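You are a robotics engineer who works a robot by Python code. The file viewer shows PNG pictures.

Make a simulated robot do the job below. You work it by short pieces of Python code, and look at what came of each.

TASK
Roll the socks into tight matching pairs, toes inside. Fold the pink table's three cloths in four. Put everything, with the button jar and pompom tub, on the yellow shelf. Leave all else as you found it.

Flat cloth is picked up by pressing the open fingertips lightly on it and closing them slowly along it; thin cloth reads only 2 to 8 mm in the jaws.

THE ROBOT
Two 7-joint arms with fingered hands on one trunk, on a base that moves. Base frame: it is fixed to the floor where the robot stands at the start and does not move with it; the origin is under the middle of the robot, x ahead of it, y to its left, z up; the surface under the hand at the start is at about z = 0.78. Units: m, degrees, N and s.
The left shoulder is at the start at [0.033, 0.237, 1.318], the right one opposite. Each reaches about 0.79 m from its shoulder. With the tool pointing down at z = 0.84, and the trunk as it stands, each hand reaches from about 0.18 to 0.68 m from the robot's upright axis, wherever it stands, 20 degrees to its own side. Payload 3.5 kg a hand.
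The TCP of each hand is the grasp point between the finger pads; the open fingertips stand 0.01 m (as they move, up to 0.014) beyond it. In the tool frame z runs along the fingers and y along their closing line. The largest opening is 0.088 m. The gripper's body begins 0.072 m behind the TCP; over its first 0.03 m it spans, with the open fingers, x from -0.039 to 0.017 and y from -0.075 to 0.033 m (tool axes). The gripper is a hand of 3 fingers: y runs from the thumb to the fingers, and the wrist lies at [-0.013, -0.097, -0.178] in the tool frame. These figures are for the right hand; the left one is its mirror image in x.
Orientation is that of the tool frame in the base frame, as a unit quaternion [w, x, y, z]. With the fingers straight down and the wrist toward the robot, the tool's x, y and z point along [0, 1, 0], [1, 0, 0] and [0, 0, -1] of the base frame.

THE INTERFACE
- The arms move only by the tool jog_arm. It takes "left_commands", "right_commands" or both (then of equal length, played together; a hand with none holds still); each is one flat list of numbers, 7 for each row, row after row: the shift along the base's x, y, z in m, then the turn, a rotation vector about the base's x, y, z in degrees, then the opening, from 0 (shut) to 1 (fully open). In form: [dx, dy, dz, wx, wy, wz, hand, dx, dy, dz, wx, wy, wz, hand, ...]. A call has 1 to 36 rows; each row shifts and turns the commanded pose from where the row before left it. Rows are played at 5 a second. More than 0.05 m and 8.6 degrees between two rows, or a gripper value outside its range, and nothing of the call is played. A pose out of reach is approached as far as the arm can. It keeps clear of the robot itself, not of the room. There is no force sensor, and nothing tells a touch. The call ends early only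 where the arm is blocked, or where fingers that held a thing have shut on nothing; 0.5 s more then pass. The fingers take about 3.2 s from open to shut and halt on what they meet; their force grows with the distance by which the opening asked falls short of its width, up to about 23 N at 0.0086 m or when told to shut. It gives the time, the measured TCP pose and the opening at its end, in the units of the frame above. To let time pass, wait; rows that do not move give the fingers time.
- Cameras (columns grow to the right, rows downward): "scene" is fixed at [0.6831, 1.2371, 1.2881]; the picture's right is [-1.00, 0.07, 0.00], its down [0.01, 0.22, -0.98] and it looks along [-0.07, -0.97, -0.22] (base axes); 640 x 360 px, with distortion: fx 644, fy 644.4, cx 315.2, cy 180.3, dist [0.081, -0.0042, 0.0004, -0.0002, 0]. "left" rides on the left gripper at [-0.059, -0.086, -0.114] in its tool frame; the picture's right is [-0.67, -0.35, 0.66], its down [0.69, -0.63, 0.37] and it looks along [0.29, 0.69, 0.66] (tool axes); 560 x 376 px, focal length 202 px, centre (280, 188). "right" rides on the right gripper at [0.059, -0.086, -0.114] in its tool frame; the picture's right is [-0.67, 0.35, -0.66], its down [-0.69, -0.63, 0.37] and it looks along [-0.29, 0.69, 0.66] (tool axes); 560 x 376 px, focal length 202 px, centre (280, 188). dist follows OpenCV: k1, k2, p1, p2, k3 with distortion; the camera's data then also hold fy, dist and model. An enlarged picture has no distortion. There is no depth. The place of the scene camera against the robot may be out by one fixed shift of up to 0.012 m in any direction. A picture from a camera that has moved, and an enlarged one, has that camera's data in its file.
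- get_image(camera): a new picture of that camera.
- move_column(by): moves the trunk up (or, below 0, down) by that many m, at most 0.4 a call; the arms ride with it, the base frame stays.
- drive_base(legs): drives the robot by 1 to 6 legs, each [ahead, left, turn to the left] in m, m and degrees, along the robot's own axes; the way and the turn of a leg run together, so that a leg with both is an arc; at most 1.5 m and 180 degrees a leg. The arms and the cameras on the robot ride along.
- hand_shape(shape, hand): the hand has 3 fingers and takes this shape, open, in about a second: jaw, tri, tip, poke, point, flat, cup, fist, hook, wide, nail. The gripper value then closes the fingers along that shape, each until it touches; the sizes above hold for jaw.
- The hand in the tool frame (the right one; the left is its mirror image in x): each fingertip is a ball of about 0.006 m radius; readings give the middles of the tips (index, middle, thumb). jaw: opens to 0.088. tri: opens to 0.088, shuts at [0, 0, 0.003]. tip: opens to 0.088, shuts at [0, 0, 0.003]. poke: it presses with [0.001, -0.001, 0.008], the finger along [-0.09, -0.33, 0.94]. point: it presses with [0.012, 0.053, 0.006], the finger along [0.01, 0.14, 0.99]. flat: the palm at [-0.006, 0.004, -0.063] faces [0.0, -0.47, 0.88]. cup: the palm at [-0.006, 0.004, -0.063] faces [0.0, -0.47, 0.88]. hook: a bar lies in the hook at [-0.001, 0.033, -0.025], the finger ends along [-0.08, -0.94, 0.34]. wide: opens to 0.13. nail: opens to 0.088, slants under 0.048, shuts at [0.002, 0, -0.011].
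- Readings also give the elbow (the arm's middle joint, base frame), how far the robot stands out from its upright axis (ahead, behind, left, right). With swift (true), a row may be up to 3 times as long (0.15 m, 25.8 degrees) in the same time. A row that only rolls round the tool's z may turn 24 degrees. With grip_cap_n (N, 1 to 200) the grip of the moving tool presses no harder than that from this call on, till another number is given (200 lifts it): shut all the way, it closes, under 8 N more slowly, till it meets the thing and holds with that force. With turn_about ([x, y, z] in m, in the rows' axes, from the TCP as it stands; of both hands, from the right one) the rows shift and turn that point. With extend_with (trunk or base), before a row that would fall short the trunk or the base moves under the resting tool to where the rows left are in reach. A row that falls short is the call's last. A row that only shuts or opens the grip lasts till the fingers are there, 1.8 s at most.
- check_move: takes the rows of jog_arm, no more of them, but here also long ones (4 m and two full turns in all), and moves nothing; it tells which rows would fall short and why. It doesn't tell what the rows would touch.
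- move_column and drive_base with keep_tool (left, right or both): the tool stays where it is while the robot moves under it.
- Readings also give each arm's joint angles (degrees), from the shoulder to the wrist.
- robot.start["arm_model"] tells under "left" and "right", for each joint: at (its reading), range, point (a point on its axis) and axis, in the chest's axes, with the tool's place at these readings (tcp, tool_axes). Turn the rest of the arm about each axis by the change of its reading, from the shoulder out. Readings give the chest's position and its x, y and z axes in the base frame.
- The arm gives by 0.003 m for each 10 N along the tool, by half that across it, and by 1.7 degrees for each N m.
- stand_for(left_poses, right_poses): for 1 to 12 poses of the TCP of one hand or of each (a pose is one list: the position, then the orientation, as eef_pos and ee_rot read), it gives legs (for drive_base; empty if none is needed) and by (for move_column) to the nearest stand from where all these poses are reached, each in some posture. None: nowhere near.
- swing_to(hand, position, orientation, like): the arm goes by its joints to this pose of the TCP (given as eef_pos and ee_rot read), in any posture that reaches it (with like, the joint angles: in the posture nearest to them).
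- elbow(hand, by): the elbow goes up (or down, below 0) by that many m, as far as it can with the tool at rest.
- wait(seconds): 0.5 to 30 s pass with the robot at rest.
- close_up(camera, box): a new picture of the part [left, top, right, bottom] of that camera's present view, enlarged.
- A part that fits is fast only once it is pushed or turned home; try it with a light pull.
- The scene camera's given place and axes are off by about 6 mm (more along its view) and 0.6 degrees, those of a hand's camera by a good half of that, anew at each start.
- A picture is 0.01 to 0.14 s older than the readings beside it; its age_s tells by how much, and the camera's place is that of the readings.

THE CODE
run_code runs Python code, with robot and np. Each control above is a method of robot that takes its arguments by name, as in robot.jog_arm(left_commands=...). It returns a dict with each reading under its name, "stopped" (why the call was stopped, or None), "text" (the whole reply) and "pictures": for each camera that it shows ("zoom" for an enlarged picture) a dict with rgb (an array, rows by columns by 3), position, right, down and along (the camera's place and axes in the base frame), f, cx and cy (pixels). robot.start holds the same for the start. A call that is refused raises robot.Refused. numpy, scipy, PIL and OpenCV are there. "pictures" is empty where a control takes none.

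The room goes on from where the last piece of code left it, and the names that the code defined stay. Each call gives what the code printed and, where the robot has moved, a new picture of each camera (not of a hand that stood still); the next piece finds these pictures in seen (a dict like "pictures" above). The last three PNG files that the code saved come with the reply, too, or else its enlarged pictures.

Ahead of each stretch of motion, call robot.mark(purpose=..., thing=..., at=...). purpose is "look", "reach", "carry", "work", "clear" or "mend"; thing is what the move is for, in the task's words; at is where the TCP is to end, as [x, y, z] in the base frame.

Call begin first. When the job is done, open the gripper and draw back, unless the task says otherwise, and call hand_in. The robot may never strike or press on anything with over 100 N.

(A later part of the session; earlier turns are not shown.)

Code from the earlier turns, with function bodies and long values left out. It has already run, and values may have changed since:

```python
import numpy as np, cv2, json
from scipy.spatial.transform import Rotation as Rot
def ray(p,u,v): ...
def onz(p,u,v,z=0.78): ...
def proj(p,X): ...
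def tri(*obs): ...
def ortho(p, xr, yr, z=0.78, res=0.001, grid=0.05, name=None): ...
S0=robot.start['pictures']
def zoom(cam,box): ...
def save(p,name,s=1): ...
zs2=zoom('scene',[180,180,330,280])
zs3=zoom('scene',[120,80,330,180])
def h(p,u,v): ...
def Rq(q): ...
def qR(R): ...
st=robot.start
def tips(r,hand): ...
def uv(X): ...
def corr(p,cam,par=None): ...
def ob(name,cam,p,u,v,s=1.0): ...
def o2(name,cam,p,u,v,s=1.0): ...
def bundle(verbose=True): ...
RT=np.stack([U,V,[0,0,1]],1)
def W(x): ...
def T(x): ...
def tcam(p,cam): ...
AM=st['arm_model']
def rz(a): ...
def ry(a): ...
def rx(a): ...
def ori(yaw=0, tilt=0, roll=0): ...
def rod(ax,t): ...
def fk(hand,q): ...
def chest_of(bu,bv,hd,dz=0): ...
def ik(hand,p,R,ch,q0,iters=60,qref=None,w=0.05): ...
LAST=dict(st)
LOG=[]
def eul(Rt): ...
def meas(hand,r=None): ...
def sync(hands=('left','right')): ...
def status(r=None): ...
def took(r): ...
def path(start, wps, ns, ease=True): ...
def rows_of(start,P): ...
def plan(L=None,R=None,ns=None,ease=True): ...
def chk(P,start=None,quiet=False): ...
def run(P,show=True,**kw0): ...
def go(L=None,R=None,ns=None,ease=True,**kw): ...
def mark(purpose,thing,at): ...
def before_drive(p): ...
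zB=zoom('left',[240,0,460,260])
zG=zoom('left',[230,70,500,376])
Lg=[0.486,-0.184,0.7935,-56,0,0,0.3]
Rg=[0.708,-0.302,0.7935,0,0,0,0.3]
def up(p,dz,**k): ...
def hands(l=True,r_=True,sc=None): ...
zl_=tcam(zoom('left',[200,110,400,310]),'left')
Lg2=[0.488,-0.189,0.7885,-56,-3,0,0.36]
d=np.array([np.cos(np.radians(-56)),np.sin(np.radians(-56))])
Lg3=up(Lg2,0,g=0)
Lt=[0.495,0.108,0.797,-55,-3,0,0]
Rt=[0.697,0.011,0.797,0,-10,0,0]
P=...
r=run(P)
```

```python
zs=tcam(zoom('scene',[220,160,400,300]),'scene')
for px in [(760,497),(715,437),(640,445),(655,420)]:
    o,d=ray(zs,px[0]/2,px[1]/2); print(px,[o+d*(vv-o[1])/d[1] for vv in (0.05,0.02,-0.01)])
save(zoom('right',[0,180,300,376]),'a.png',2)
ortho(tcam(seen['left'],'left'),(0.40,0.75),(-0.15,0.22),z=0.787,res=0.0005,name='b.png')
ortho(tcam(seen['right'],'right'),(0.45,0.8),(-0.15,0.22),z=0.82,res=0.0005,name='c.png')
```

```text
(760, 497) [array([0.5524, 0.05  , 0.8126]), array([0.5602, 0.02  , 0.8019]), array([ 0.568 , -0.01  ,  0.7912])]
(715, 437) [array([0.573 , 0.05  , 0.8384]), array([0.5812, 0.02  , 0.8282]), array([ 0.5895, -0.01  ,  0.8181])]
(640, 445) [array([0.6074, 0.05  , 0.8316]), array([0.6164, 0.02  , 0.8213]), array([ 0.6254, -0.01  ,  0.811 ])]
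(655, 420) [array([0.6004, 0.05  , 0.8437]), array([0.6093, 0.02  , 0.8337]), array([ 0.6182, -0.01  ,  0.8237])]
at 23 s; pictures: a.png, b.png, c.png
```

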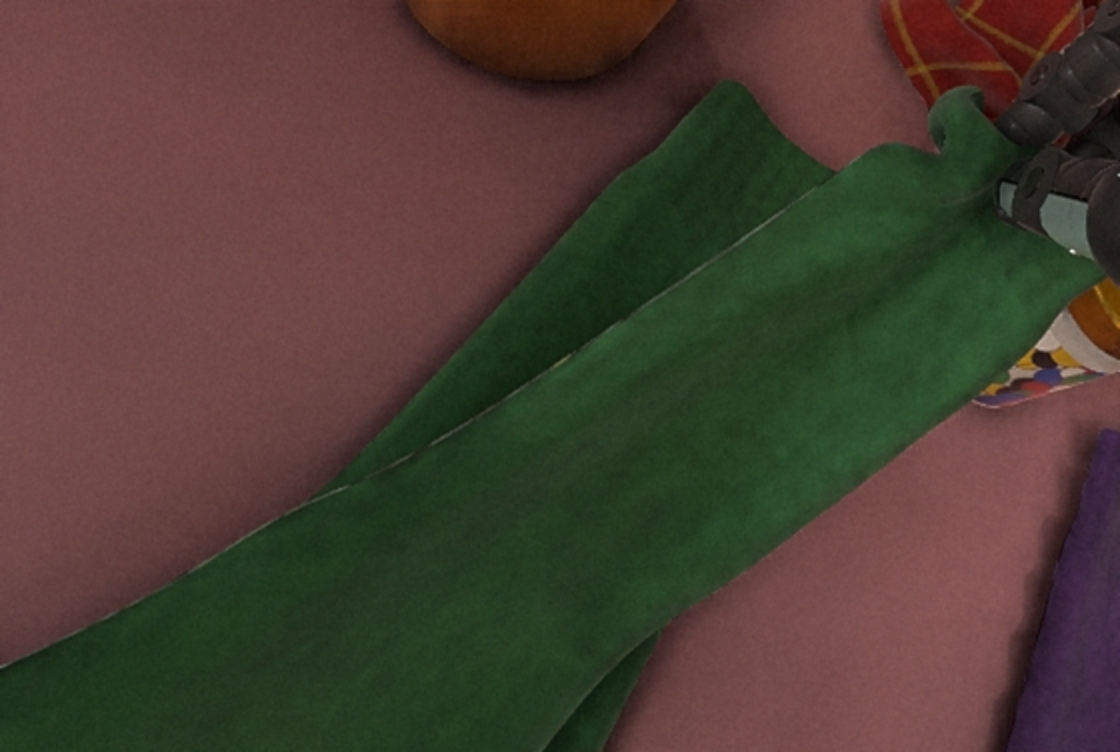

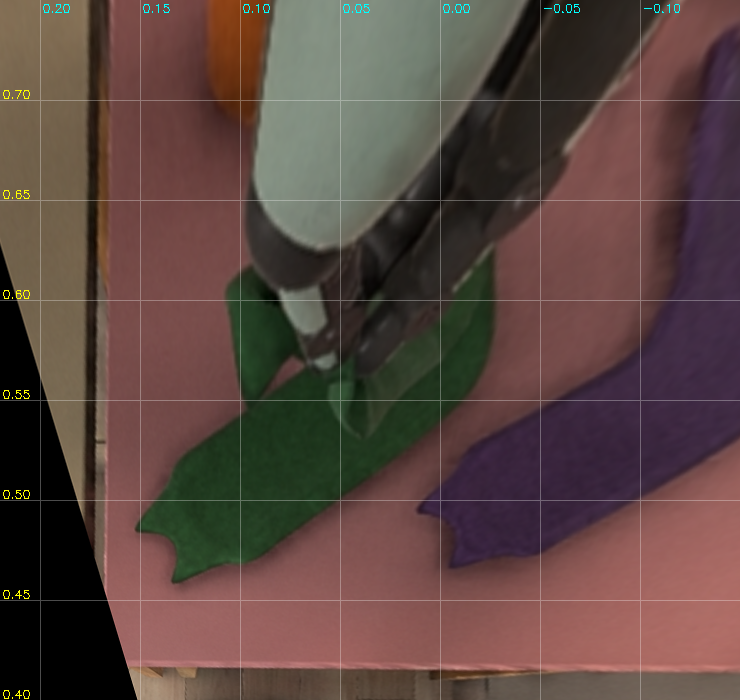

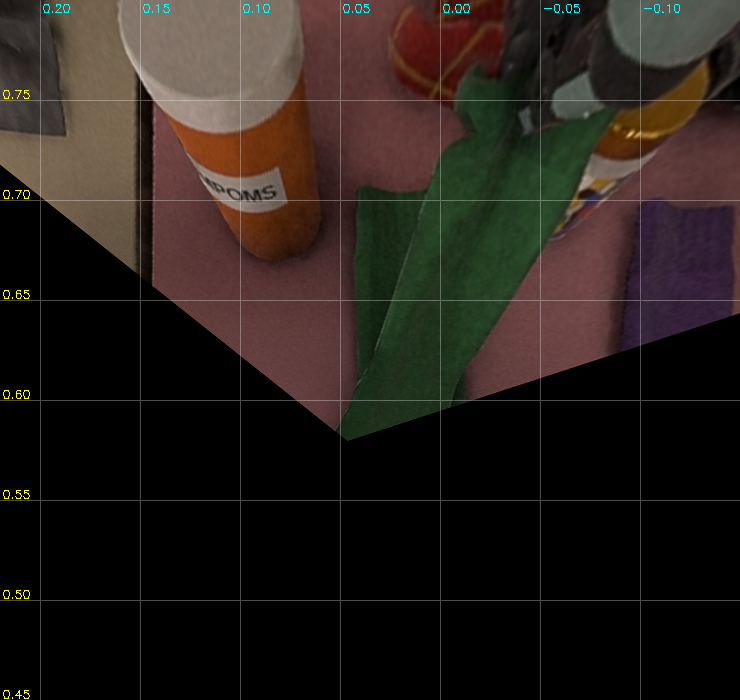

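```python
Lt=[0.495,0.108,0.800,-55,-3,0,0]; Rt=[0.698,0.011,0.800,0,-10,0,0]
P=plan([[0.493,0.068,0.858,-55,-3,0,0],[0.494,0.088,0.83,-55,-3,0,0],Lt],
       [[0.683,-0.024,0.858,0,-10,0,0],[0.690,-0.008,0.83,0,-10,0,0],Rt],[3,3,4]); chk(P)
mark('carry','green sock',Lt)
r=run(P)
save(zoom('scene',[220,180,400,300]),'a.png',2)
ortho(tcam(seen['left'],'left'),(0.40,0.75),(-0.15,0.22),z=0.79,res=0.0005,name='b.png') if False else None
ortho(tcam(r['pictures']['left'],'left'),(0.40,0.75),(-0.15,0.22),z=0.79,res=0.0005,name='b.png')
ortho(tcam(r['pictures']['right'],'right'),(0.45,0.8),(-0.15,0.22),z=0.79,res=0.0005,name='c.png')
```

```text
left 10 rows, max step 0.0128 0.0
right 10 rows, max step 0.0121 0.0
every row is in reach
t 25.8 base [ 0.1385 -0.031 ] -10.1 chest [ 0.141  -0.0288  1.1846] trunk [-0.261, 0.193]
  left [0.495  0.1076 0.7983] [-55.2  -3.    0.1] err mm [ 0.  -0.4 -1.7] gap 0.0016 elbow [0.318 0.45  1.043] q [11.6, 66.0, -44.1, 129.6, 46.6, -47.9, 31.9]
  right [0.6987 0.0111 0.7987] [ -0.  -10.   -0.3] err mm [ 0.7  0.1 -1.3] gap 0.0016 elbow [ 0.394 -0.222  1.014] q [61.4, -4.3, -63.2, 54.5, 23.4, -71.4, 90.1]
Traceback (most recent call last):
  File "code21", line 9, in <module>
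    ortho(tcam(r['pictures']['left'],'left'),(0.40,0.75),(-0.15,0.22),z=0.79,res=0.0005,name='b.png')
               ~~~~~~~~~~~~~^^^^^^^^
KeyError: 'left'
at 26 s; pictures: scene, right, left, a.png
```

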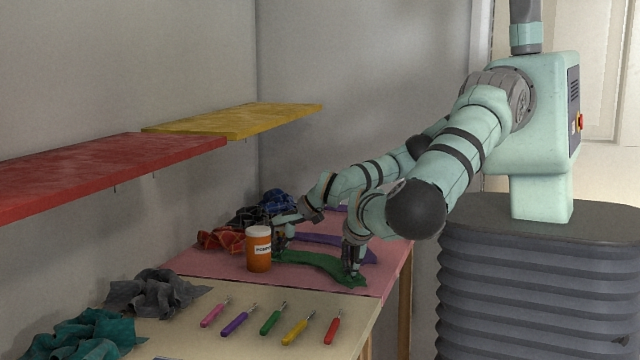

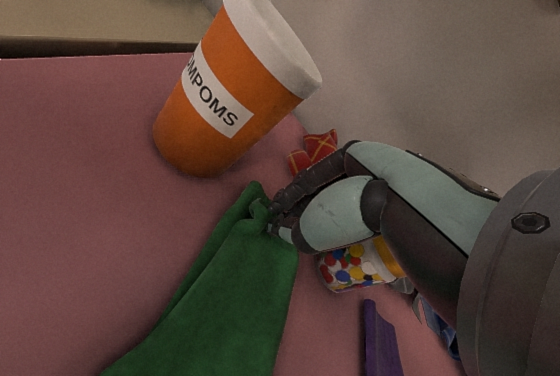

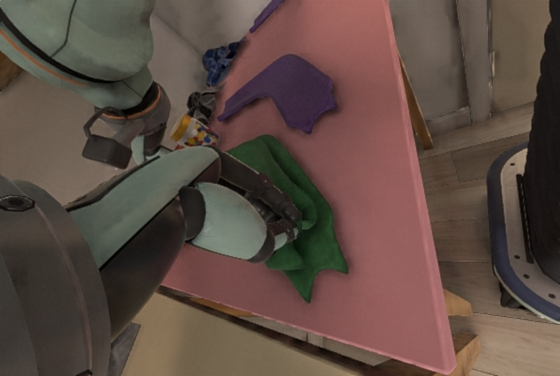

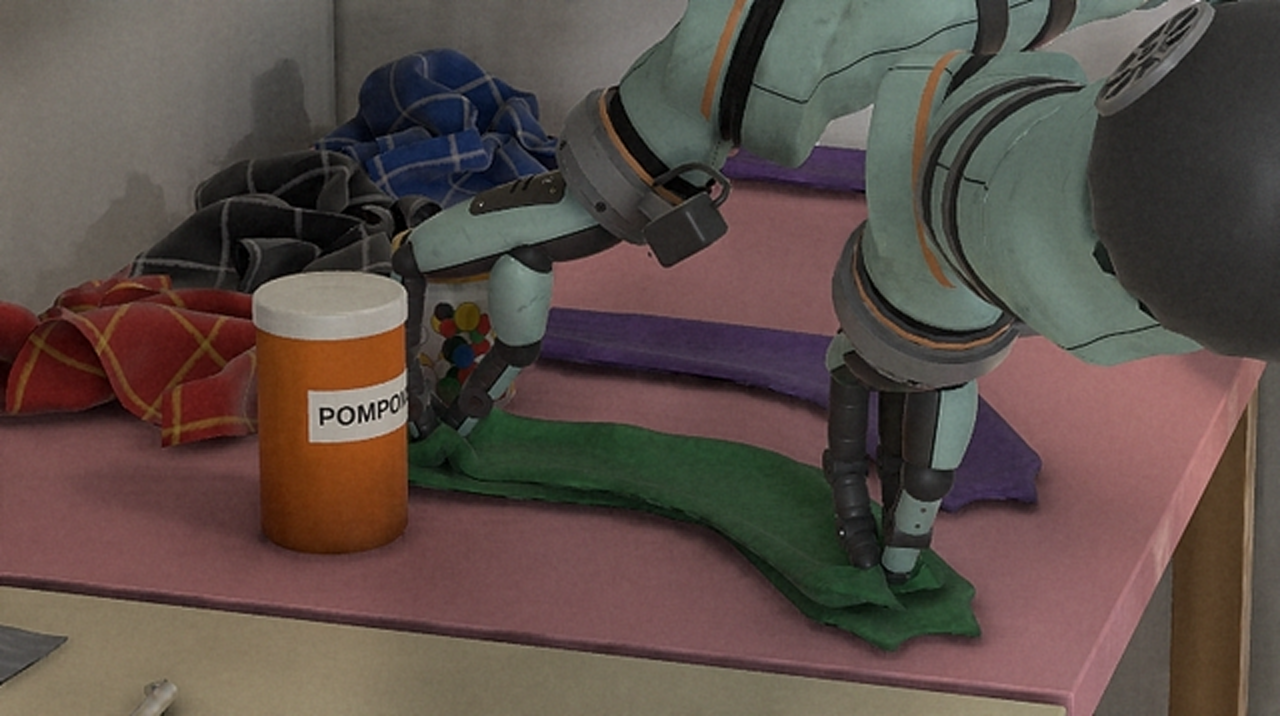

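```python
def img(cam):
    r=robot.get_image(camera=cam); return tcam(r['pictures'][cam],cam)
def tz(cam,box): return tcam(zoom(cam,box),cam)
ortho(tz('left',[180,100,400,320]),(0.40,0.75),(-0.15,0.22),z=0.79,res=0.0005,name='b.png')
ortho(tz('right',[60,150,360,376]),(0.45,0.8),(-0.15,0.22),z=0.79,res=0.0005,name='c.png')
ortho(tz('scene',[260,230,390,300]),(0.40,0.8),(-0.15,0.22),z=0.79,res=0.0005,name='a.png')
```

```text
at 26 s; pictures: b.png, c.png, a.png
```

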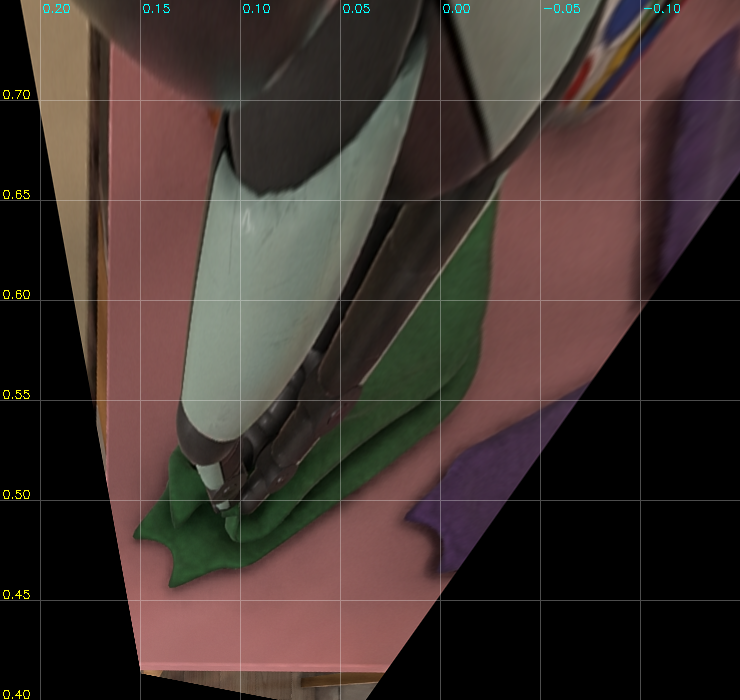

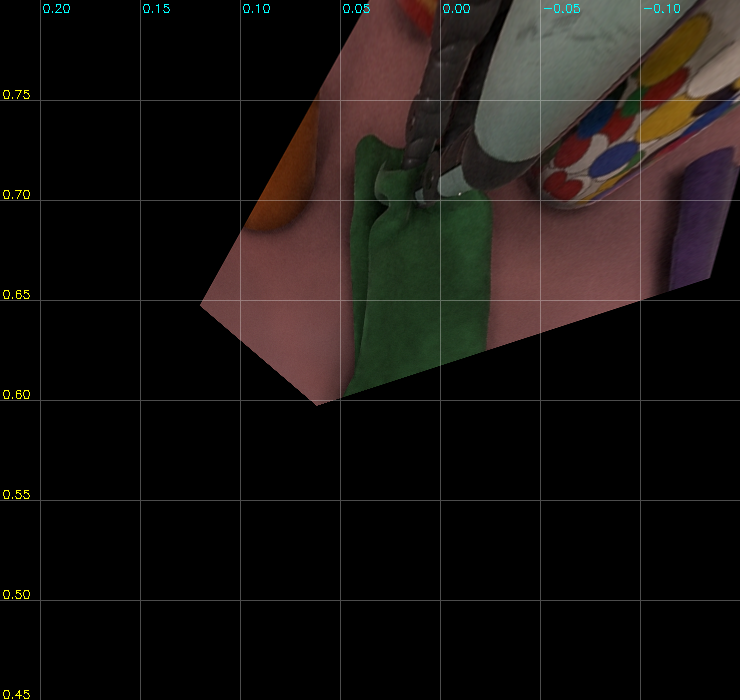

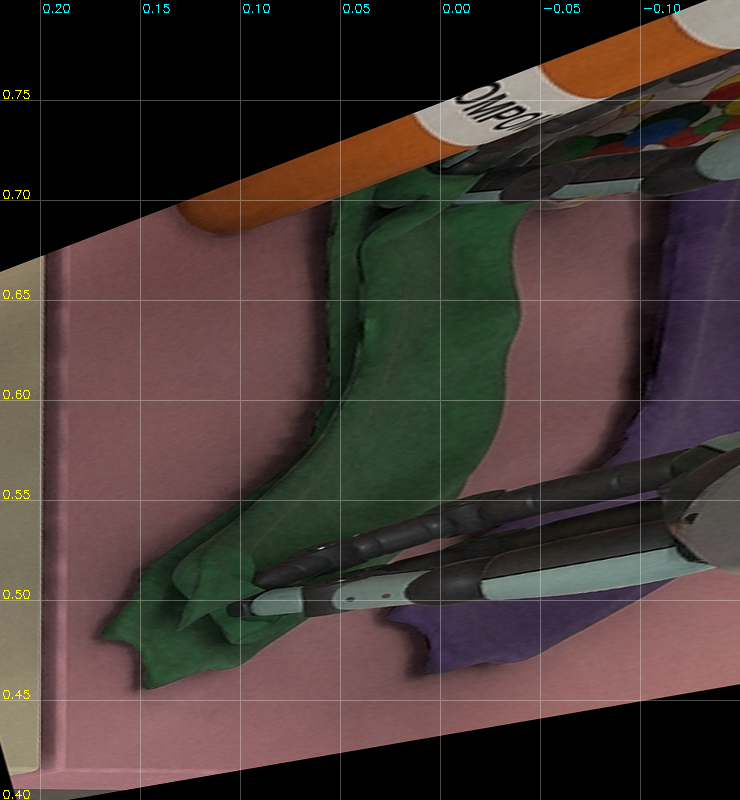

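```python
def chest_now(r=None):
    r=r or LAST
    C=np.array(r['chest axes']).T; u_,_,vt=np.linalg.svd(C)
    return T(r['chest position']), RT.T@(u_@vt)
def track(hand,q0,poses,ch,wts=np.ones(7),qref=None,k=0.0,sub=2):
    cp,C=ch; q=np.array(q0,float); rg=np.array(AM[hand]['range']); out=[]; Wi=np.diag(1/np.array(wts))
    for ps in poses:
        p=C.T@(np.array(ps[:3])-cp); R=C.T@ori(*ps[3:6])
        for it in range(6):
            x,Rx,pts,axs=fk(hand,q)
            e=np.concatenate([p-x,0.2*Rot.from_matrix(R@Rx.T).as_rotvec()])
            J=np.concatenate([np.cross(axs,x-pts).T,0.2*axs.T])
            Ji=Wi@J.T@np.linalg.inv(J@Wi@J.T+1e-4*np.eye(6)); dq=Ji@e
            if qref is not None and it==0: dq+=(np.eye(7)-Ji@J)@np.radians(qref-q)*k
            q=np.clip(q+np.degrees(dq),rg[:,0]+1,rg[:,1]-1)
        out.append((q.copy(),np.linalg.norm(e),pts@C.T+cp))
    return out
for hd in ('left','right'):
    for i in range(1,len(LOG)):
        r0,r1=LOG[i-1],LOG[i]
        m0,m1=meas(hd,r0),meas(hd,r1)
        if np.linalg.norm(m0[:3]-m1[:3])<0.05 or abs(r0['chest position'][2]-r1['chest position'][2])>0.01 or abs(r0['chest position'][0]-r1['chest position'][0])>0.01: continue
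        o=track(hd,r0[hd+'_joint angles'],np.linspace(m0,m1,15),chest_now(r1))
        print(hd,np.round(o[-1][0]),r1[hd+'_joint angles'],np.round(o[-1][2][3],3),np.round(T(r1[hd+'_elbow']),3))
```

```text
left [ 44.  16. -67. 101.  41. -80.  62.] [43.6, 15.7, -66.2, 101.4, 41.0, -80.5, 61.4] [0.432 0.189 0.958] [0.429 0.191 0.956]
left [ 28.  74. -50. 141.  53. -57.  49.] [20.0, 69.4, -39.8, 140.8, 58.0, -62.4, 43.4] [0.371 0.453 1.097] [0.35  0.449 1.069]
left [ 12.  65. -44. 129.  47. -48.  31.] [11.6, 66.0, -44.1, 129.6, 46.6, -47.9, 31.9] [0.319 0.451 1.038] [0.318 0.45  1.043]
right [ 41.  20. -23.  71.  41. -71.  37.] [40.4, 20.2, -22.6, 72.1, 40.5, -71.3, 37.1] [ 0.33  -0.375  0.965] [ 0.328 -0.376  0.964]
right [ 47. -10. -35.  75.  13. -89.  68.] [54.9, -1.1, -47.7, 76.3, 26.1, -91.4, 82.1] [ 0.35  -0.208  0.969] [ 0.382 -0.248  0.993]
right [ 57.  -7. -56.  54.  17. -71.  84.] [61.4, -4.3, -63.2, 54.5, 23.4, -71.4, 90.1] [ 0.383 -0.212  1.001] [ 0.394 -0.222  1.014]
at 26 s; pictures: none, as the robot has not moved
```

```python
MOUNT={}
for hd in ('left','right'):
    p=corr(S0[hd],hd); Rt_=Rq(st[hd+'_ee_rot'])
    MOUNT[hd]={'position':Rt_.T@(p['position']-np.array(st[hd+'_eef_pos'])),**{k:Rt_.T@p[k] for k in ('right','down','along')}}
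def camat(hd,ps):
    R=ori(*ps[3:6]); m=MOUNT[hd]
    return dict(position=np.array(ps[:3])+R@m['position'],right=R@m['right'],down=R@m['down'],along=R@m['along'],f=202.2,cx=280,cy=188)
def pred(P,q0=None,ch=None,pr=True):
    res={}
    for hd in P:
        o=track(hd,(q0 or {}).get(hd,LAST[hd+'_joint angles']),P[hd],ch or chest_now()); res[hd]=o
        E=np.array([x[2][3] for x in o]); Wr=np.array([x[2][5] for x in o]); Q=np.array([x[0] for x in o])
        if pr: print(hd,'end q',np.round(Q[-1]),'max err',round(max(x[1] for x in o),4),'elbow end',np.round(E[-1],2),'elbow v min',E[:,1].min().round(3),'z min',E[:,2].min().round(3),'wrist end',np.round(Wr[-1],2))
    return res
for cand in [[0.56,-0.20,0.90,25,-10,25,0.36],[0.56,-0.17,0.87,35,-15,25,0.36],[0.60,-0.2,0.87,45,-10,20,0.36],[0.54,-0.17,0.86,30,-25,20,0.36]]:
    P=plan(None,[[0.70,0.011,0.88,0,-10,0,0.36],cand],[4,8]); pred(P)
    cm=camat('right',cand); print(cm['position'],proj(cm,[[0.48,0.135,0.79],[0.53,0.07,0.8],[0.58,0.01,0.8],[0.72,0.01,0.79]]).round())
```

```text
right end q [ 41.  58. -49. 113.  79. -42.  36.] max err 0.0 elbow end [ 0.27 -0.52  1.06] elbow v min -0.518 z min 0.999 wrist end [ 0.49 -0.33  1.04]
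[ 0.464  -0.2388  1.0081] [[ 46. 125.]
 [108. 141.]
 [166. 160.]
 [239. 152.]]
right end q [ 55.  58. -73. 106.  94. -19.   8.] max err 0.0 elbow end [ 0.31 -0.51  1.09] elbow v min -0.511 z min 1.001 wrist end [ 0.5  -0.32  1.  ]
[ 0.4648 -0.2301  0.9687] [[ 94. 119.]
 [146. 138.]
 [197. 162.]
 [269. 165.]]
right end q [ 53.  51. -59.  91. 114. -45. -10.] max err 0.0 elbow end [ 0.33 -0.49  1.07] elbow v min -0.489 z min 1.011 wrist end [ 0.56 -0.34  1.01]
[ 0.5155 -0.2615  0.9772] [[101.  79.]
 [143. 102.]
 [186. 132.]
 [266. 149.]]
right end q [ 41.  59. -66. 114.  28. -14.  58.] max err 0.0 elbow end [ 0.26 -0.52  1.06] elbow v min -0.519 z min 0.992 wrist end [ 0.44 -0.31  0.97]
[ 0.4215 -0.2197  0.9368] [[ 64. 106.]
 [130. 132.]
 [187. 161.]
 [252. 171.]]
at 26 s; pictures: none, as the robot has not moved
```

```python
import itertools
res=[]
for u_,v_,z_,yw,tl_,rl in itertools.product((0.52,0.58,0.64),(-0.12,-0.17,-0.22),(0.86,0.92),(10,25,40),(-25,0),(0,15)):
    cand=[u_,v_,z_,yw,tl_,rl,0.36]
    cm=camat('right',cand); px=proj(cm,[[0.48,0.135,0.80],[0.58,0.01,0.8]])
    if px[:,0].min()<30 or px[:,1].min()<30: continue
    o=pred(plan(None,[[0.70,0.011,0.88,0,-10,0,0.36],cand],[2,5]),pr=False)['right']
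    e=o[-1][2][3]
    if e[1]>-0.445: res.append((cand,e.round(2),o[-1][2][5].round(2),cm['position'].round(2),px.round().tolist()))
for x in res: print(x)
```

```text
([0.52, -0.12, 0.92, 25, 0, 0, 0.36], array([ 0.33, -0.41,  0.99]), array([ 0.44, -0.17,  1.1 ]), array([ 0.42, -0.1 ,  1.03]), [[62.0, 47.0], [204.0, 143.0]])
([0.52, -0.12, 0.92, 25, 0, 15, 0.36], array([ 0.31, -0.44,  0.99]), array([ 0.46, -0.21,  1.09]), array([ 0.43, -0.13,  1.04]), [[96.0, 113.0], [216.0, 167.0]])
([0.52, -0.12, 0.92, 40, 0, 0, 0.36], array([ 0.34, -0.44,  1.02]), array([ 0.45, -0.19,  1.1 ]), array([ 0.42, -0.13,  1.03]), [[136.0, 58.0], [228.0, 152.0]])
([0.58, -0.12, 0.86, 40, 0, 15, 0.36], array([ 0.35, -0.44,  1.03]), array([ 0.54, -0.23,  1.03]), array([ 0.5 , -0.15,  0.98]), [[89.0, 59.0], [210.0, 145.0]])
([0.58, -0.12, 0.92, 40, 0, 0, 0.36], array([ 0.36, -0.43,  1.03]), array([ 0.51, -0.19,  1.1 ]), array([ 0.48, -0.13,  1.03]), [[68.0, 35.0], [187.0, 148.0]])
([0.58, -0.12, 0.92, 40, 0, 15, 0.36], array([ 0.35, -0.44,  1.04]), array([ 0.54, -0.23,  1.09]), array([ 0.5 , -0.15,  1.04]), [[100.0, 103.0], [201.0, 174.0]])
([0.64, -0.12, 0.92, 40, 0, 15, 0.36], array([ 0.38, -0.41,  1.05]), array([ 0.6 , -0.23,  1.09]), array([ 0.56, -0.15,  1.04]), [[31.0, 97.0], [151.0, 178.0]])
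([0.64, -0.17, 0.92, 40, 0, 15, 0.36], array([ 0.37, -0.44,  1.06]), array([ 0.6 , -0.28,  1.09]), array([ 0.56, -0.2 ,  1.04]), [[33.0, 70.0], [144.0, 147.0]])
at 26 s; pictures: none, as the robot has not moved
```

```python
Lr=[0.490,0.107,0.801,-55,-3,0,0.0]; Lo=[0.482,0.119,0.804,-55,-3,0,0.36]
Rr=[0.698,0.015,0.801,0,-10,0,0.0]; Ro=[0.712,0.015,0.805,0,-10,0,0.33]
Rw=[0.55,-0.135,0.92,25,0,10,0.33]
P=plan([Lr,Lo,up(Lo,0.035,g=0.42),up(Lo,0.036,g=0.42)],[Rr,Ro,[0.69,0.005,0.875,3,-9,0,0.33],Rw],[1,6,4,8]); chk(P); pred(P)
mark('clear','green sock',Rw)
r=run(P)
def look(lbox=[180,100,420,330],rbox=None,sbox=None):
    if lbox: save(zoom('left',lbox),'a.png',1.5)
    if rbox: save(zoom('right',rbox),'b.png',1.5)
    if sbox: save(zoom('scene',sbox),'c.png',1.5)
look(rbox=[20,20,260,220],sbox=[260,220,400,300])
```

```text
left 19 rows, max step 0.0119 0.0
right 19 rows, max step 0.0329 4.3
every row is in reach
left end q [ 11.  73. -40. 137.  50. -50.  36.] max err 0.0 elbow end [0.32 0.47 1.08] elbow v min 0.453 z min 1.04 wrist end [0.43 0.21 1.01]
right end q [ 45.  38. -45. 119.  70. -88.  65.] max err 0.0 elbow end [ 0.33 -0.44  1.01] elbow v min -0.444 z min 1.0 wrist end [ 0.48 -0.22  1.09]
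t 30.2 base [ 0.1385 -0.031 ] -10.1 chest [ 0.1406 -0.03    1.1849] trunk [-0.261, 0.193]
  left [0.4823 0.1187 0.838 ] [-55.2  -3.    0.1] err mm [ 0.3 -0.3 -2. ] gap 0.0365 elbow [0.315 0.467 1.079] q [10.2, 73.2, -40.3, 137.3, 49.7, -49.1, 35.8]
  right [ 0.5505 -0.1357  0.919 ] [25.   0.2  9.8] err mm [ 0.5 -0.7 -1. ] gap 0.0281 elbow [ 0.361 -0.477  1.104] q [63.8, 49.4, -66.7, 120.0, 67.4, -69.4, 74.9]
at 30 s; pictures: scene, right, left, a.png, b.png, c.png
```

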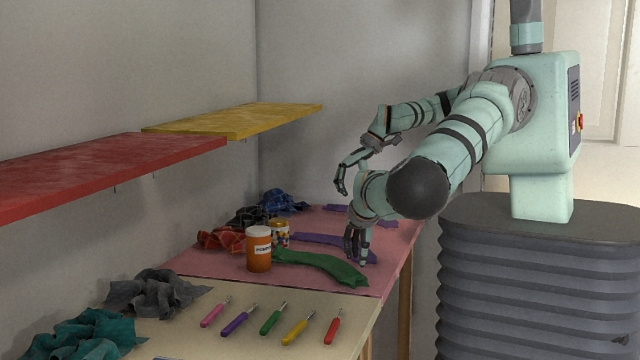

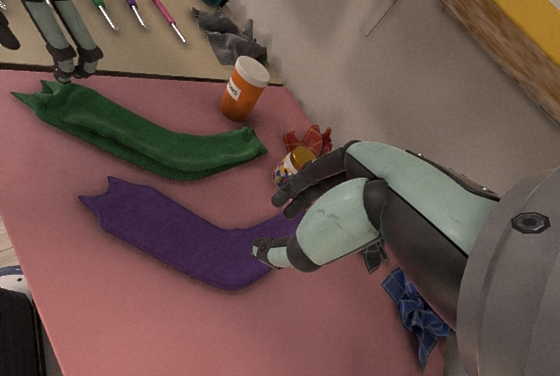

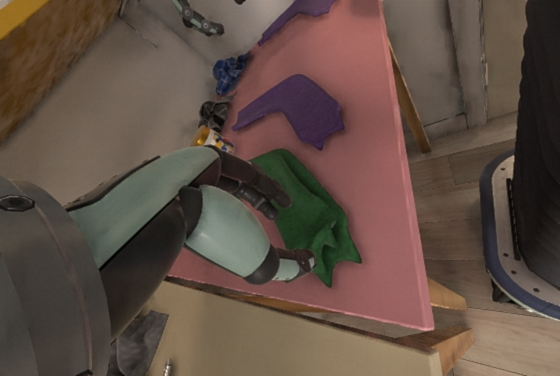

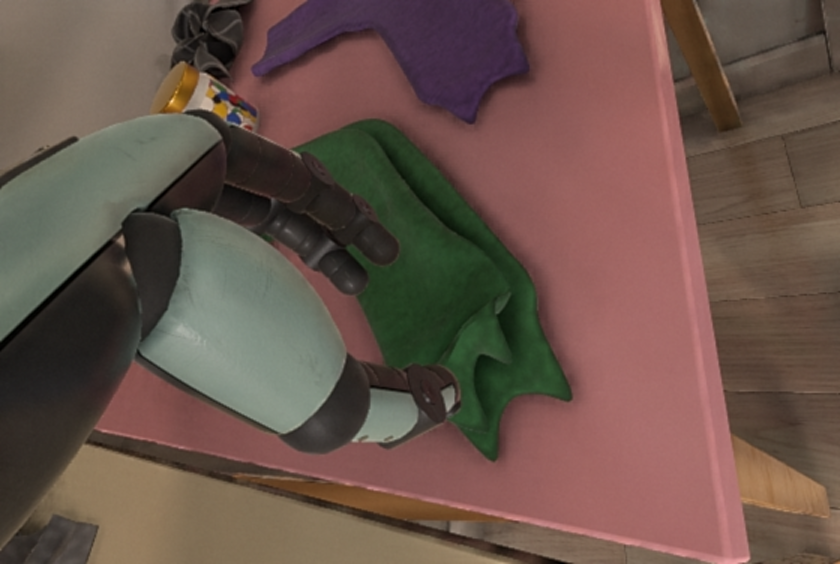

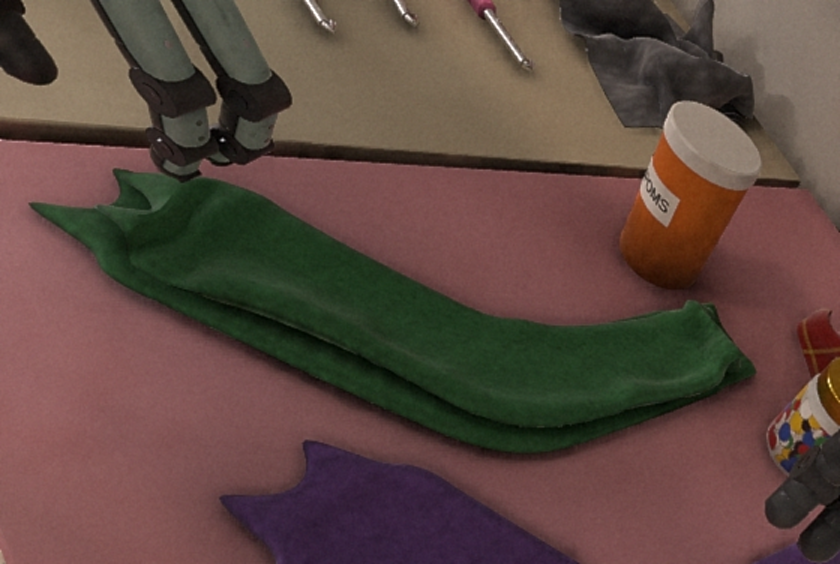

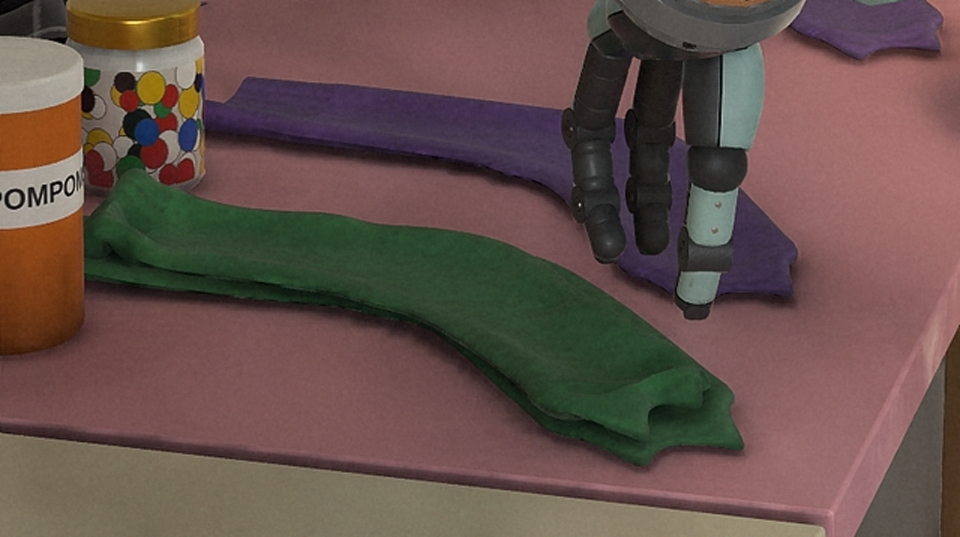

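```python
obs=[(tcam(zs3,'scene'),419,200),(tcam(zs3,'scene'),416,50),(tcam(zs2,'scene'),333,40),(tcam(zB,'left'),352/2,25/2),(tcam(zB,'left'),385/2,75/2),(tcam(zG,'left'),40/2,85/2)]
A=[];bb=[]
for p,u_,v_ in obs[:5]:
    o,d=ray(p,u_,v_); n=np.array([-d[1],d[0]]); n/=np.linalg.norm(n); A.append(n); bb.append(n@o[:2]); print(o,d)
x=np.linalg.lstsq(np.array(A),np.array(bb),rcond=None)[0]; print('room corner',x,np.array(A)@x-bb)
q=tcam(zB,'left')
for px in [(700,428),(860,452),(1040,478),(1048,478),(1120,482)]: print(px,onz(q,px[0]/2,px[1]/2,0))
q=tcam(zG,'left')
for px in [(730,312),(890,290),(945,283)]: print(px,onz(q,px[0]/2,px[1]/2,0))
print(LAST['stands out'])
save(zoom('scene',[380,60,520,170]),'a.png',2)
```

```text
[0.205  1.3886 1.2899] [ 0.3602 -0.9214 -0.1457]
[0.205  1.3886 1.2899] [ 0.3632 -0.929  -0.0714]
[0.205  1.3886 1.2899] [ 0.3549 -0.9067 -0.228 ]
[0.2384 0.0441 1.1326] [ 0.7583 -0.6047 -0.2435]
[0.2384 0.0441 1.1326] [ 0.745  -0.5921 -0.3072]
room corner [ 0.9535 -0.5251] [ 0.0003  0.0003 -0.0006  0.0008 -0.0008]
(700, 428) [ 0.7768 -0.5153  0.    ]
(860, 452) [ 0.5174 -0.5115  0.    ]
(1040, 478) [ 0.3132 -0.51    0.    ]
(1048, 478) [ 0.3061 -0.5117  0.    ]
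(1120, 482) [ 0.2446 -0.5201  0.    ]
(730, 312) [ 0.5463 -0.5187  0.    ]
(890, 290) [ 0.3177 -0.5156  0.    ]
(945, 283) [ 0.2547 -0.5139  0.    ]
[0.48, 0.26, 0.59, 0.46]
at 30 s; pictures: a.png
```

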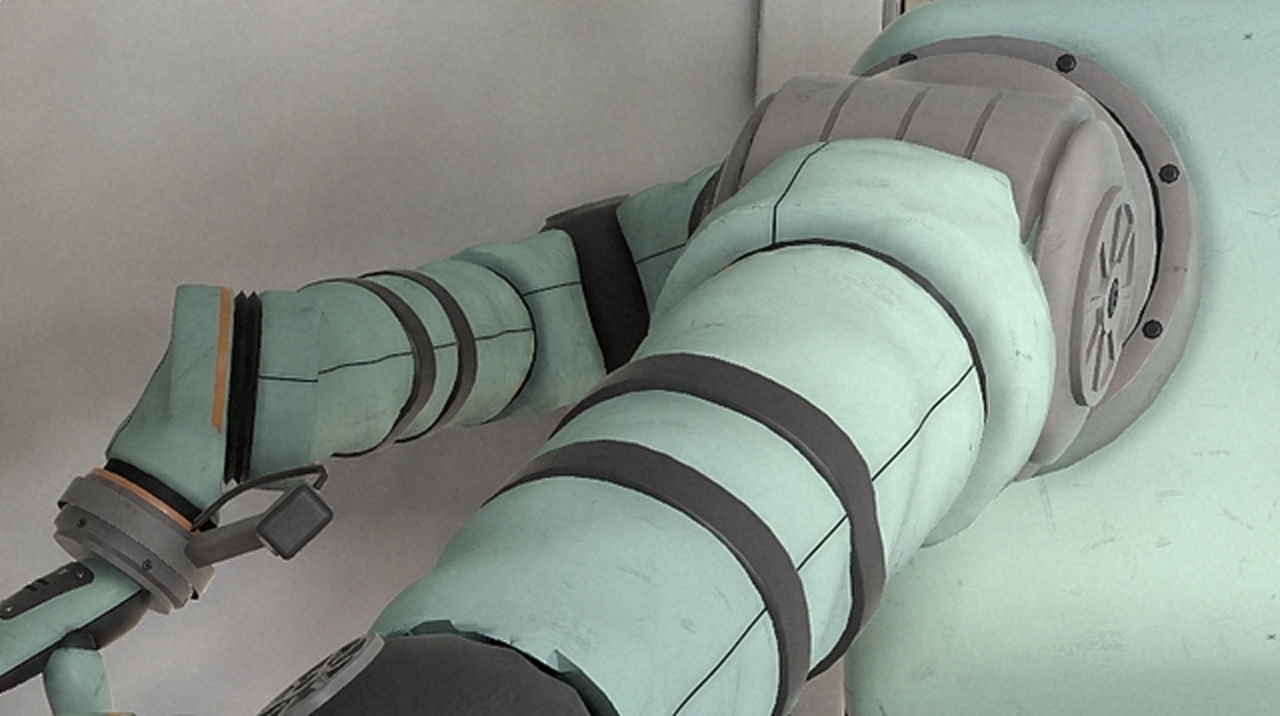

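```python
mark('clear','green sock',Rw)
r=took(robot.elbow(hand='right',by=-0.12)); status(); print(r['stands out'])
L_=tz('left',[230,130,400,320]); R_=tz('right',[0,50,200,200]); S_=tz('scene',[290,240,390,300])
save(L_,'a.png',2); save(R_,'b.png',2)
ortho(tz('right',[0,40,290,230]),(0.42,0.78),(-0.1,0.2),z=0.792,res=0.0004,grid=0.02,name='c.png')
```

```text
t 31.2 base [ 0.1385 -0.031 ] -10.1 chest [ 0.1399 -0.0295  1.1854] trunk [-0.261, 0.193]
  left [0.4819 0.119  0.838 ] [-55.2  -3.    0.1] err mm [-0.1 -0.  -2. ] gap 0.0365 elbow [0.315 0.467 1.079] q [10.2, 73.1, -40.3, 137.2, 49.7, -49.1, 35.7]
  right [ 0.5505 -0.1357  0.919 ] [25.   0.3  9.8] err mm [ 0.5 -0.7 -1. ] gap 0.0281 elbow [ 0.315 -0.422  0.98 ] q [40.3, 31.2, -37.7, 118.8, 70.4, -96.6, 62.0]
[0.48, 0.26, 0.59, 0.43]
at 31 s; pictures: scene, a.png, b.png, c.png
```

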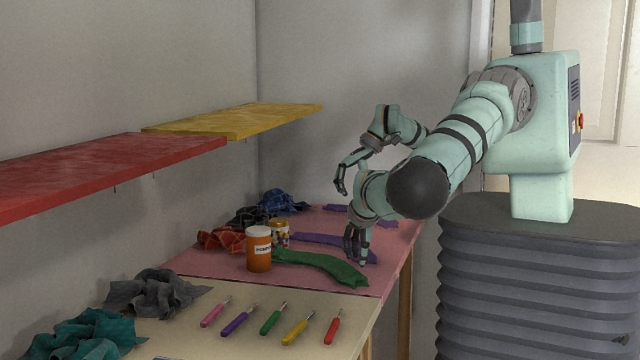

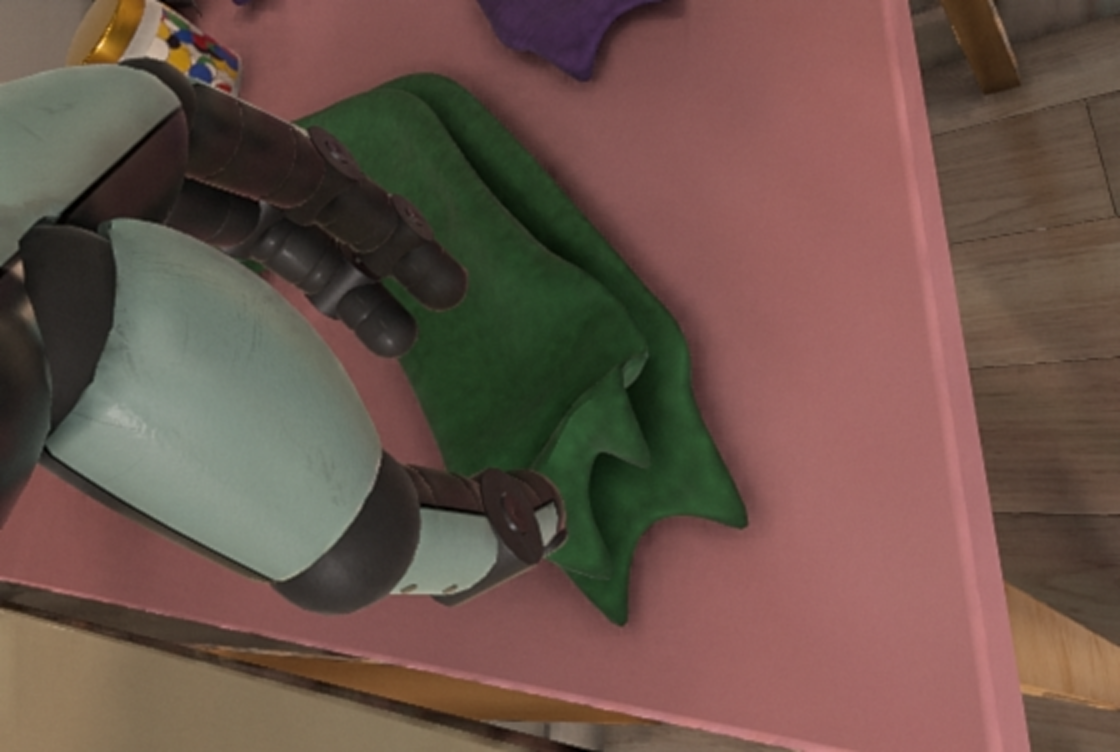

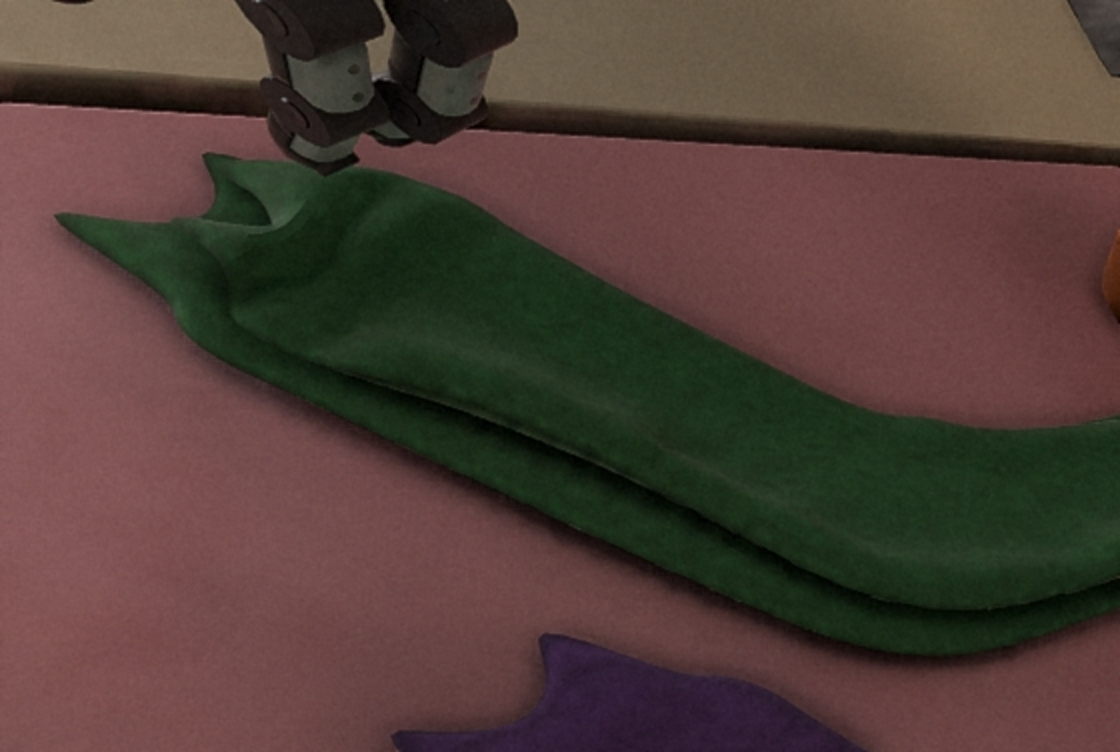

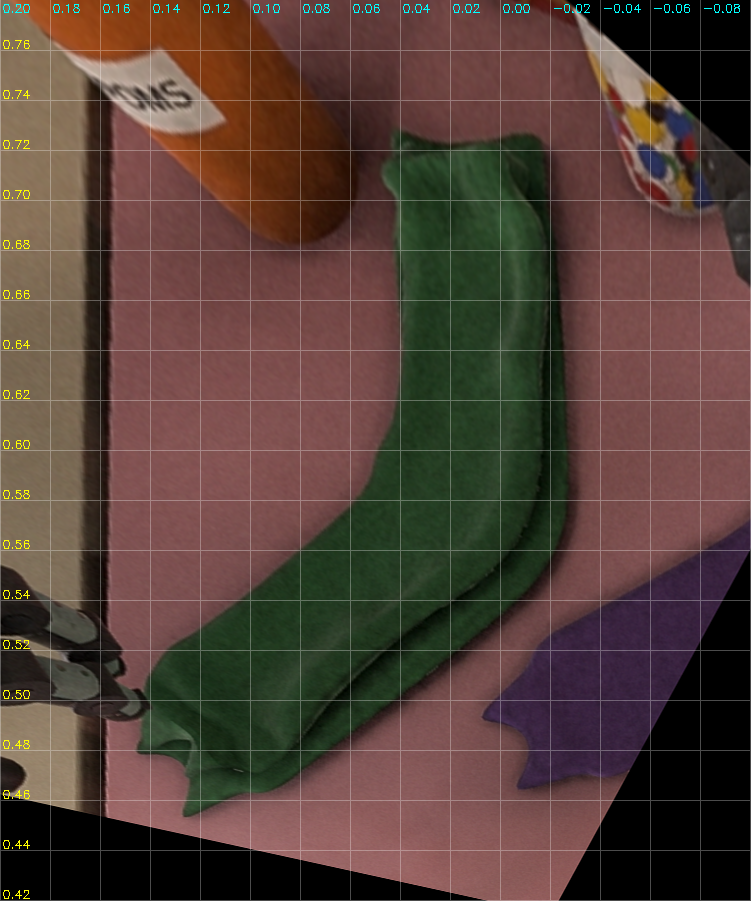

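```python
def dirv(az): return np.array([np.cos(np.radians(az)),np.sin(np.radians(az))])
def pose(uv_,z,yaw,tilt,g,roll=0): return [uv_[0],uv_[1],z,yaw,tilt,roll,g]
az=-54; d=dirv(az); c0=np.array([0.491,0.122])
mark('work','green socks',pose(c0+0.017*d,0.789,az,-18,0))
P=plan([pose(c0-0.002*d,0.805,az,-8,0.40),pose(c0,0.7905,az,-8,0.40)],None,[3,3]); run(P)
P=plan([pose(c0+0.017*d,0.7885,az,-18,0)],None,[7],ease=False); r=run(P); print(r['left_fingertips'])
def look3(rbox=[0,50,200,200],sbox=[290,235,390,300],lbox=[220,130,390,300]):
    save(zoom('left',lbox),'a.png',1.5); save(zoom('right',rbox),'b.png',1.5); save(zoom('scene',sbox),'c.png',1.5)
look3()
```

```text
t 32.7 base [ 0.1385 -0.031 ] -10.1 chest [ 0.1383 -0.03    1.1856] trunk [-0.261, 0.193]
  left [0.4901 0.1216 0.7929] [-54.3  -7.8   0.1] err mm [-0.9 -0.4  2.4] gap 0.0365 elbow [0.294 0.462 1.051] q [5.0, 67.9, -41.5, 128.3, 40.4, -36.5, 28.4]
  right [ 0.5496 -0.1357  0.9194] [25.   0.2  9.7] err mm [-0.4 -0.7 -0.6] gap 0.0281 elbow [ 0.315 -0.422  0.981] q [40.5, 31.3, -38.0, 118.7, 70.2, -96.5, 62.1]
t 34.5 base [ 0.1385 -0.031 ] -10.1 chest [ 0.139  -0.0301  1.1855] trunk [-0.261, 0.193]
  left [0.5006 0.108  0.7886] [-54.  -18.4   0. ] err mm [-0.4 -0.3  0.1] gap 0.0078 elbow [0.271 0.457 1.032] q [-0.1, 63.7, -39.0, 123.8, 31.7, -21.6, 22.8]
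  right [ 0.5502 -0.1359  0.9192] [25.   0.2  9.7] err mm [ 0.2 -0.9 -0.8] gap 0.0281 elbow [ 0.315 -0.422  0.981] q [40.5, 31.3, -38.0, 118.7, 70.2, -96.5, 62.1]
[[-0.0039, 0.0107, 0.0032], [0.0089, 0.007, 0.0008], [-0.0009, -0.0002, -0.0012]]
at 35 s; pictures: scene, left, a.png, b.png, c.png
```

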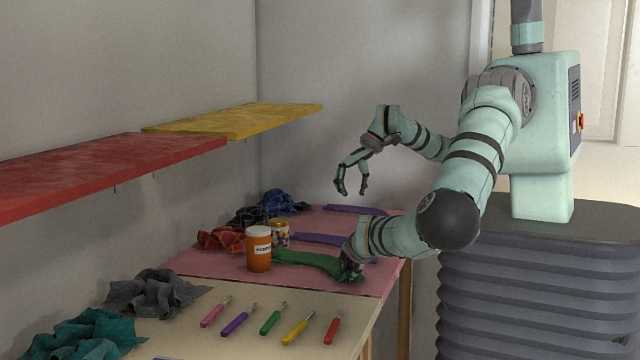

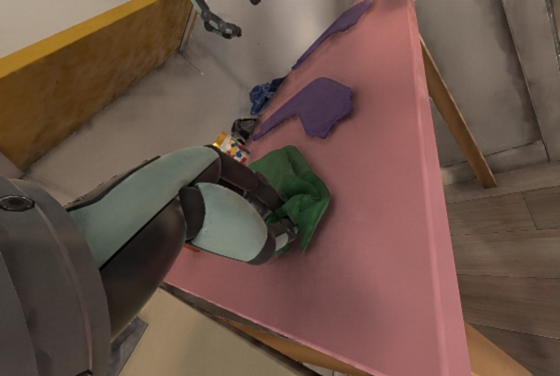

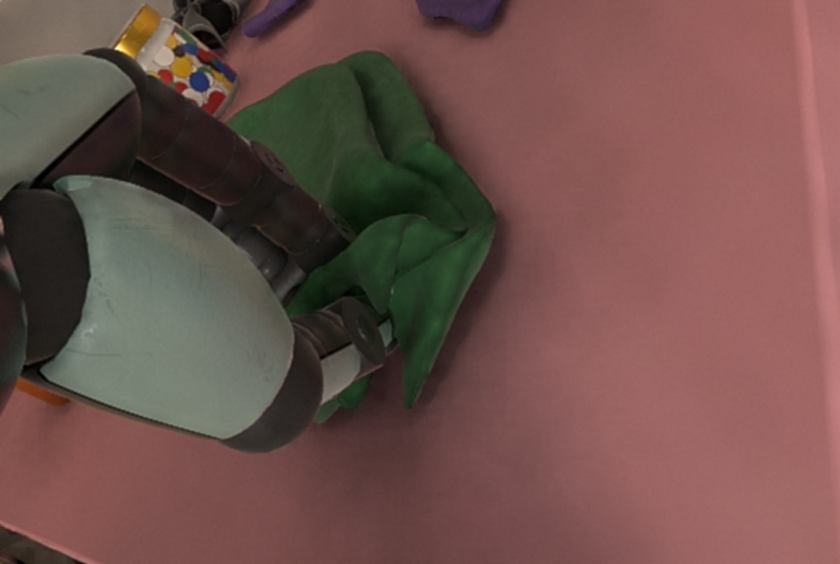

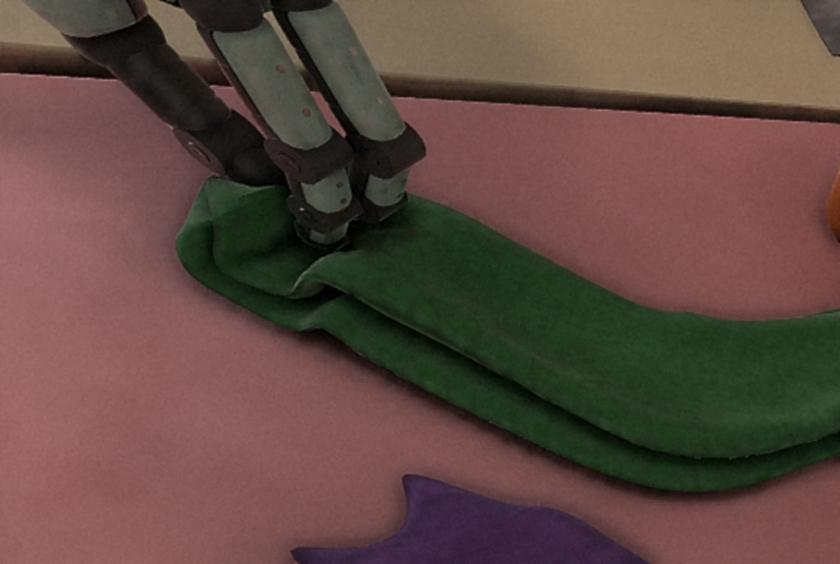

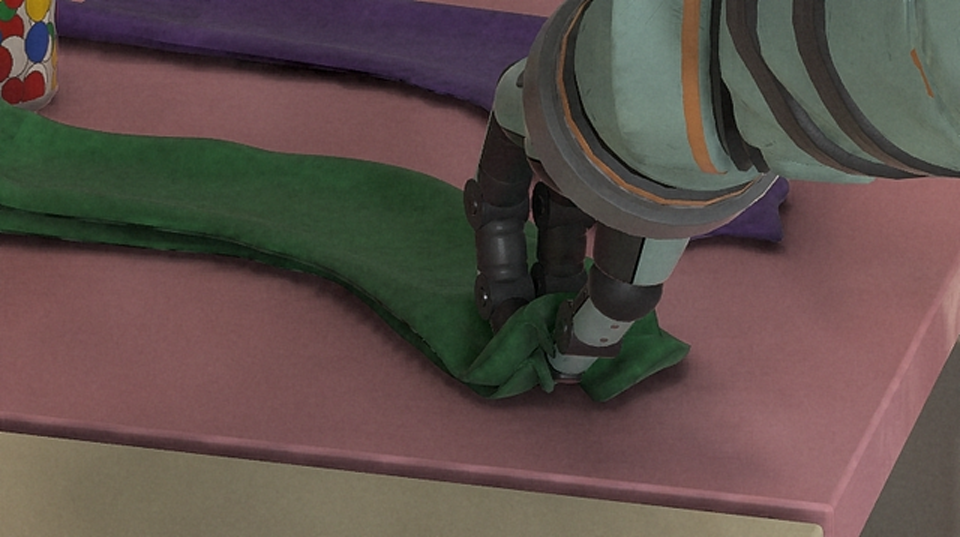

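```python
c1=c0+0.017*d
mark('work','green socks',pose(c1+0.048*d,0.806,az,55,0))
P=plan([pose(c1+0.004*d,0.812,az,5,0),pose(c1+0.026*d,0.820,az,32,0),pose(c1+0.048*d,0.806,az,55,0)],None,[4,4,4]); chk(P); pred(P)
r=run(P)
look3()
```

```text
left 12 rows, max step 0.008 7.0
every row is in reach
left end q [  61.   38.  -73.   91.  110. -116.   60.] max err 0.0 elbow end [0.5  0.27 1.06] elbow v min 0.266 z min 1.034 wrist end [0.59 0.   0.99]
t 37.7 base [ 0.1385 -0.031 ] -10.1 chest [ 0.1412 -0.0309  1.1854] trunk [-0.261, 0.193]
  left [0.5288 0.0686 0.8039] [-54.3  55.   -0.3] err mm [-0.4 -0.8 -2.1] gap 0.0038 elbow [0.499 0.267 1.061] q [60.8, 38.2, -73.3, 92.2, 109.9, -115.6, 60.5]
  right [ 0.5506 -0.1363  0.919 ] [25.1  0.2  9.8] err mm [ 0.6 -1.3 -1. ] gap 0.0281 elbow [ 0.315 -0.423  0.981] q [40.5, 31.3, -38.0, 119.1, 70.2, -96.7, 62.4]
at 38 s; pictures: scene, left, a.png, b.png, c.png
```

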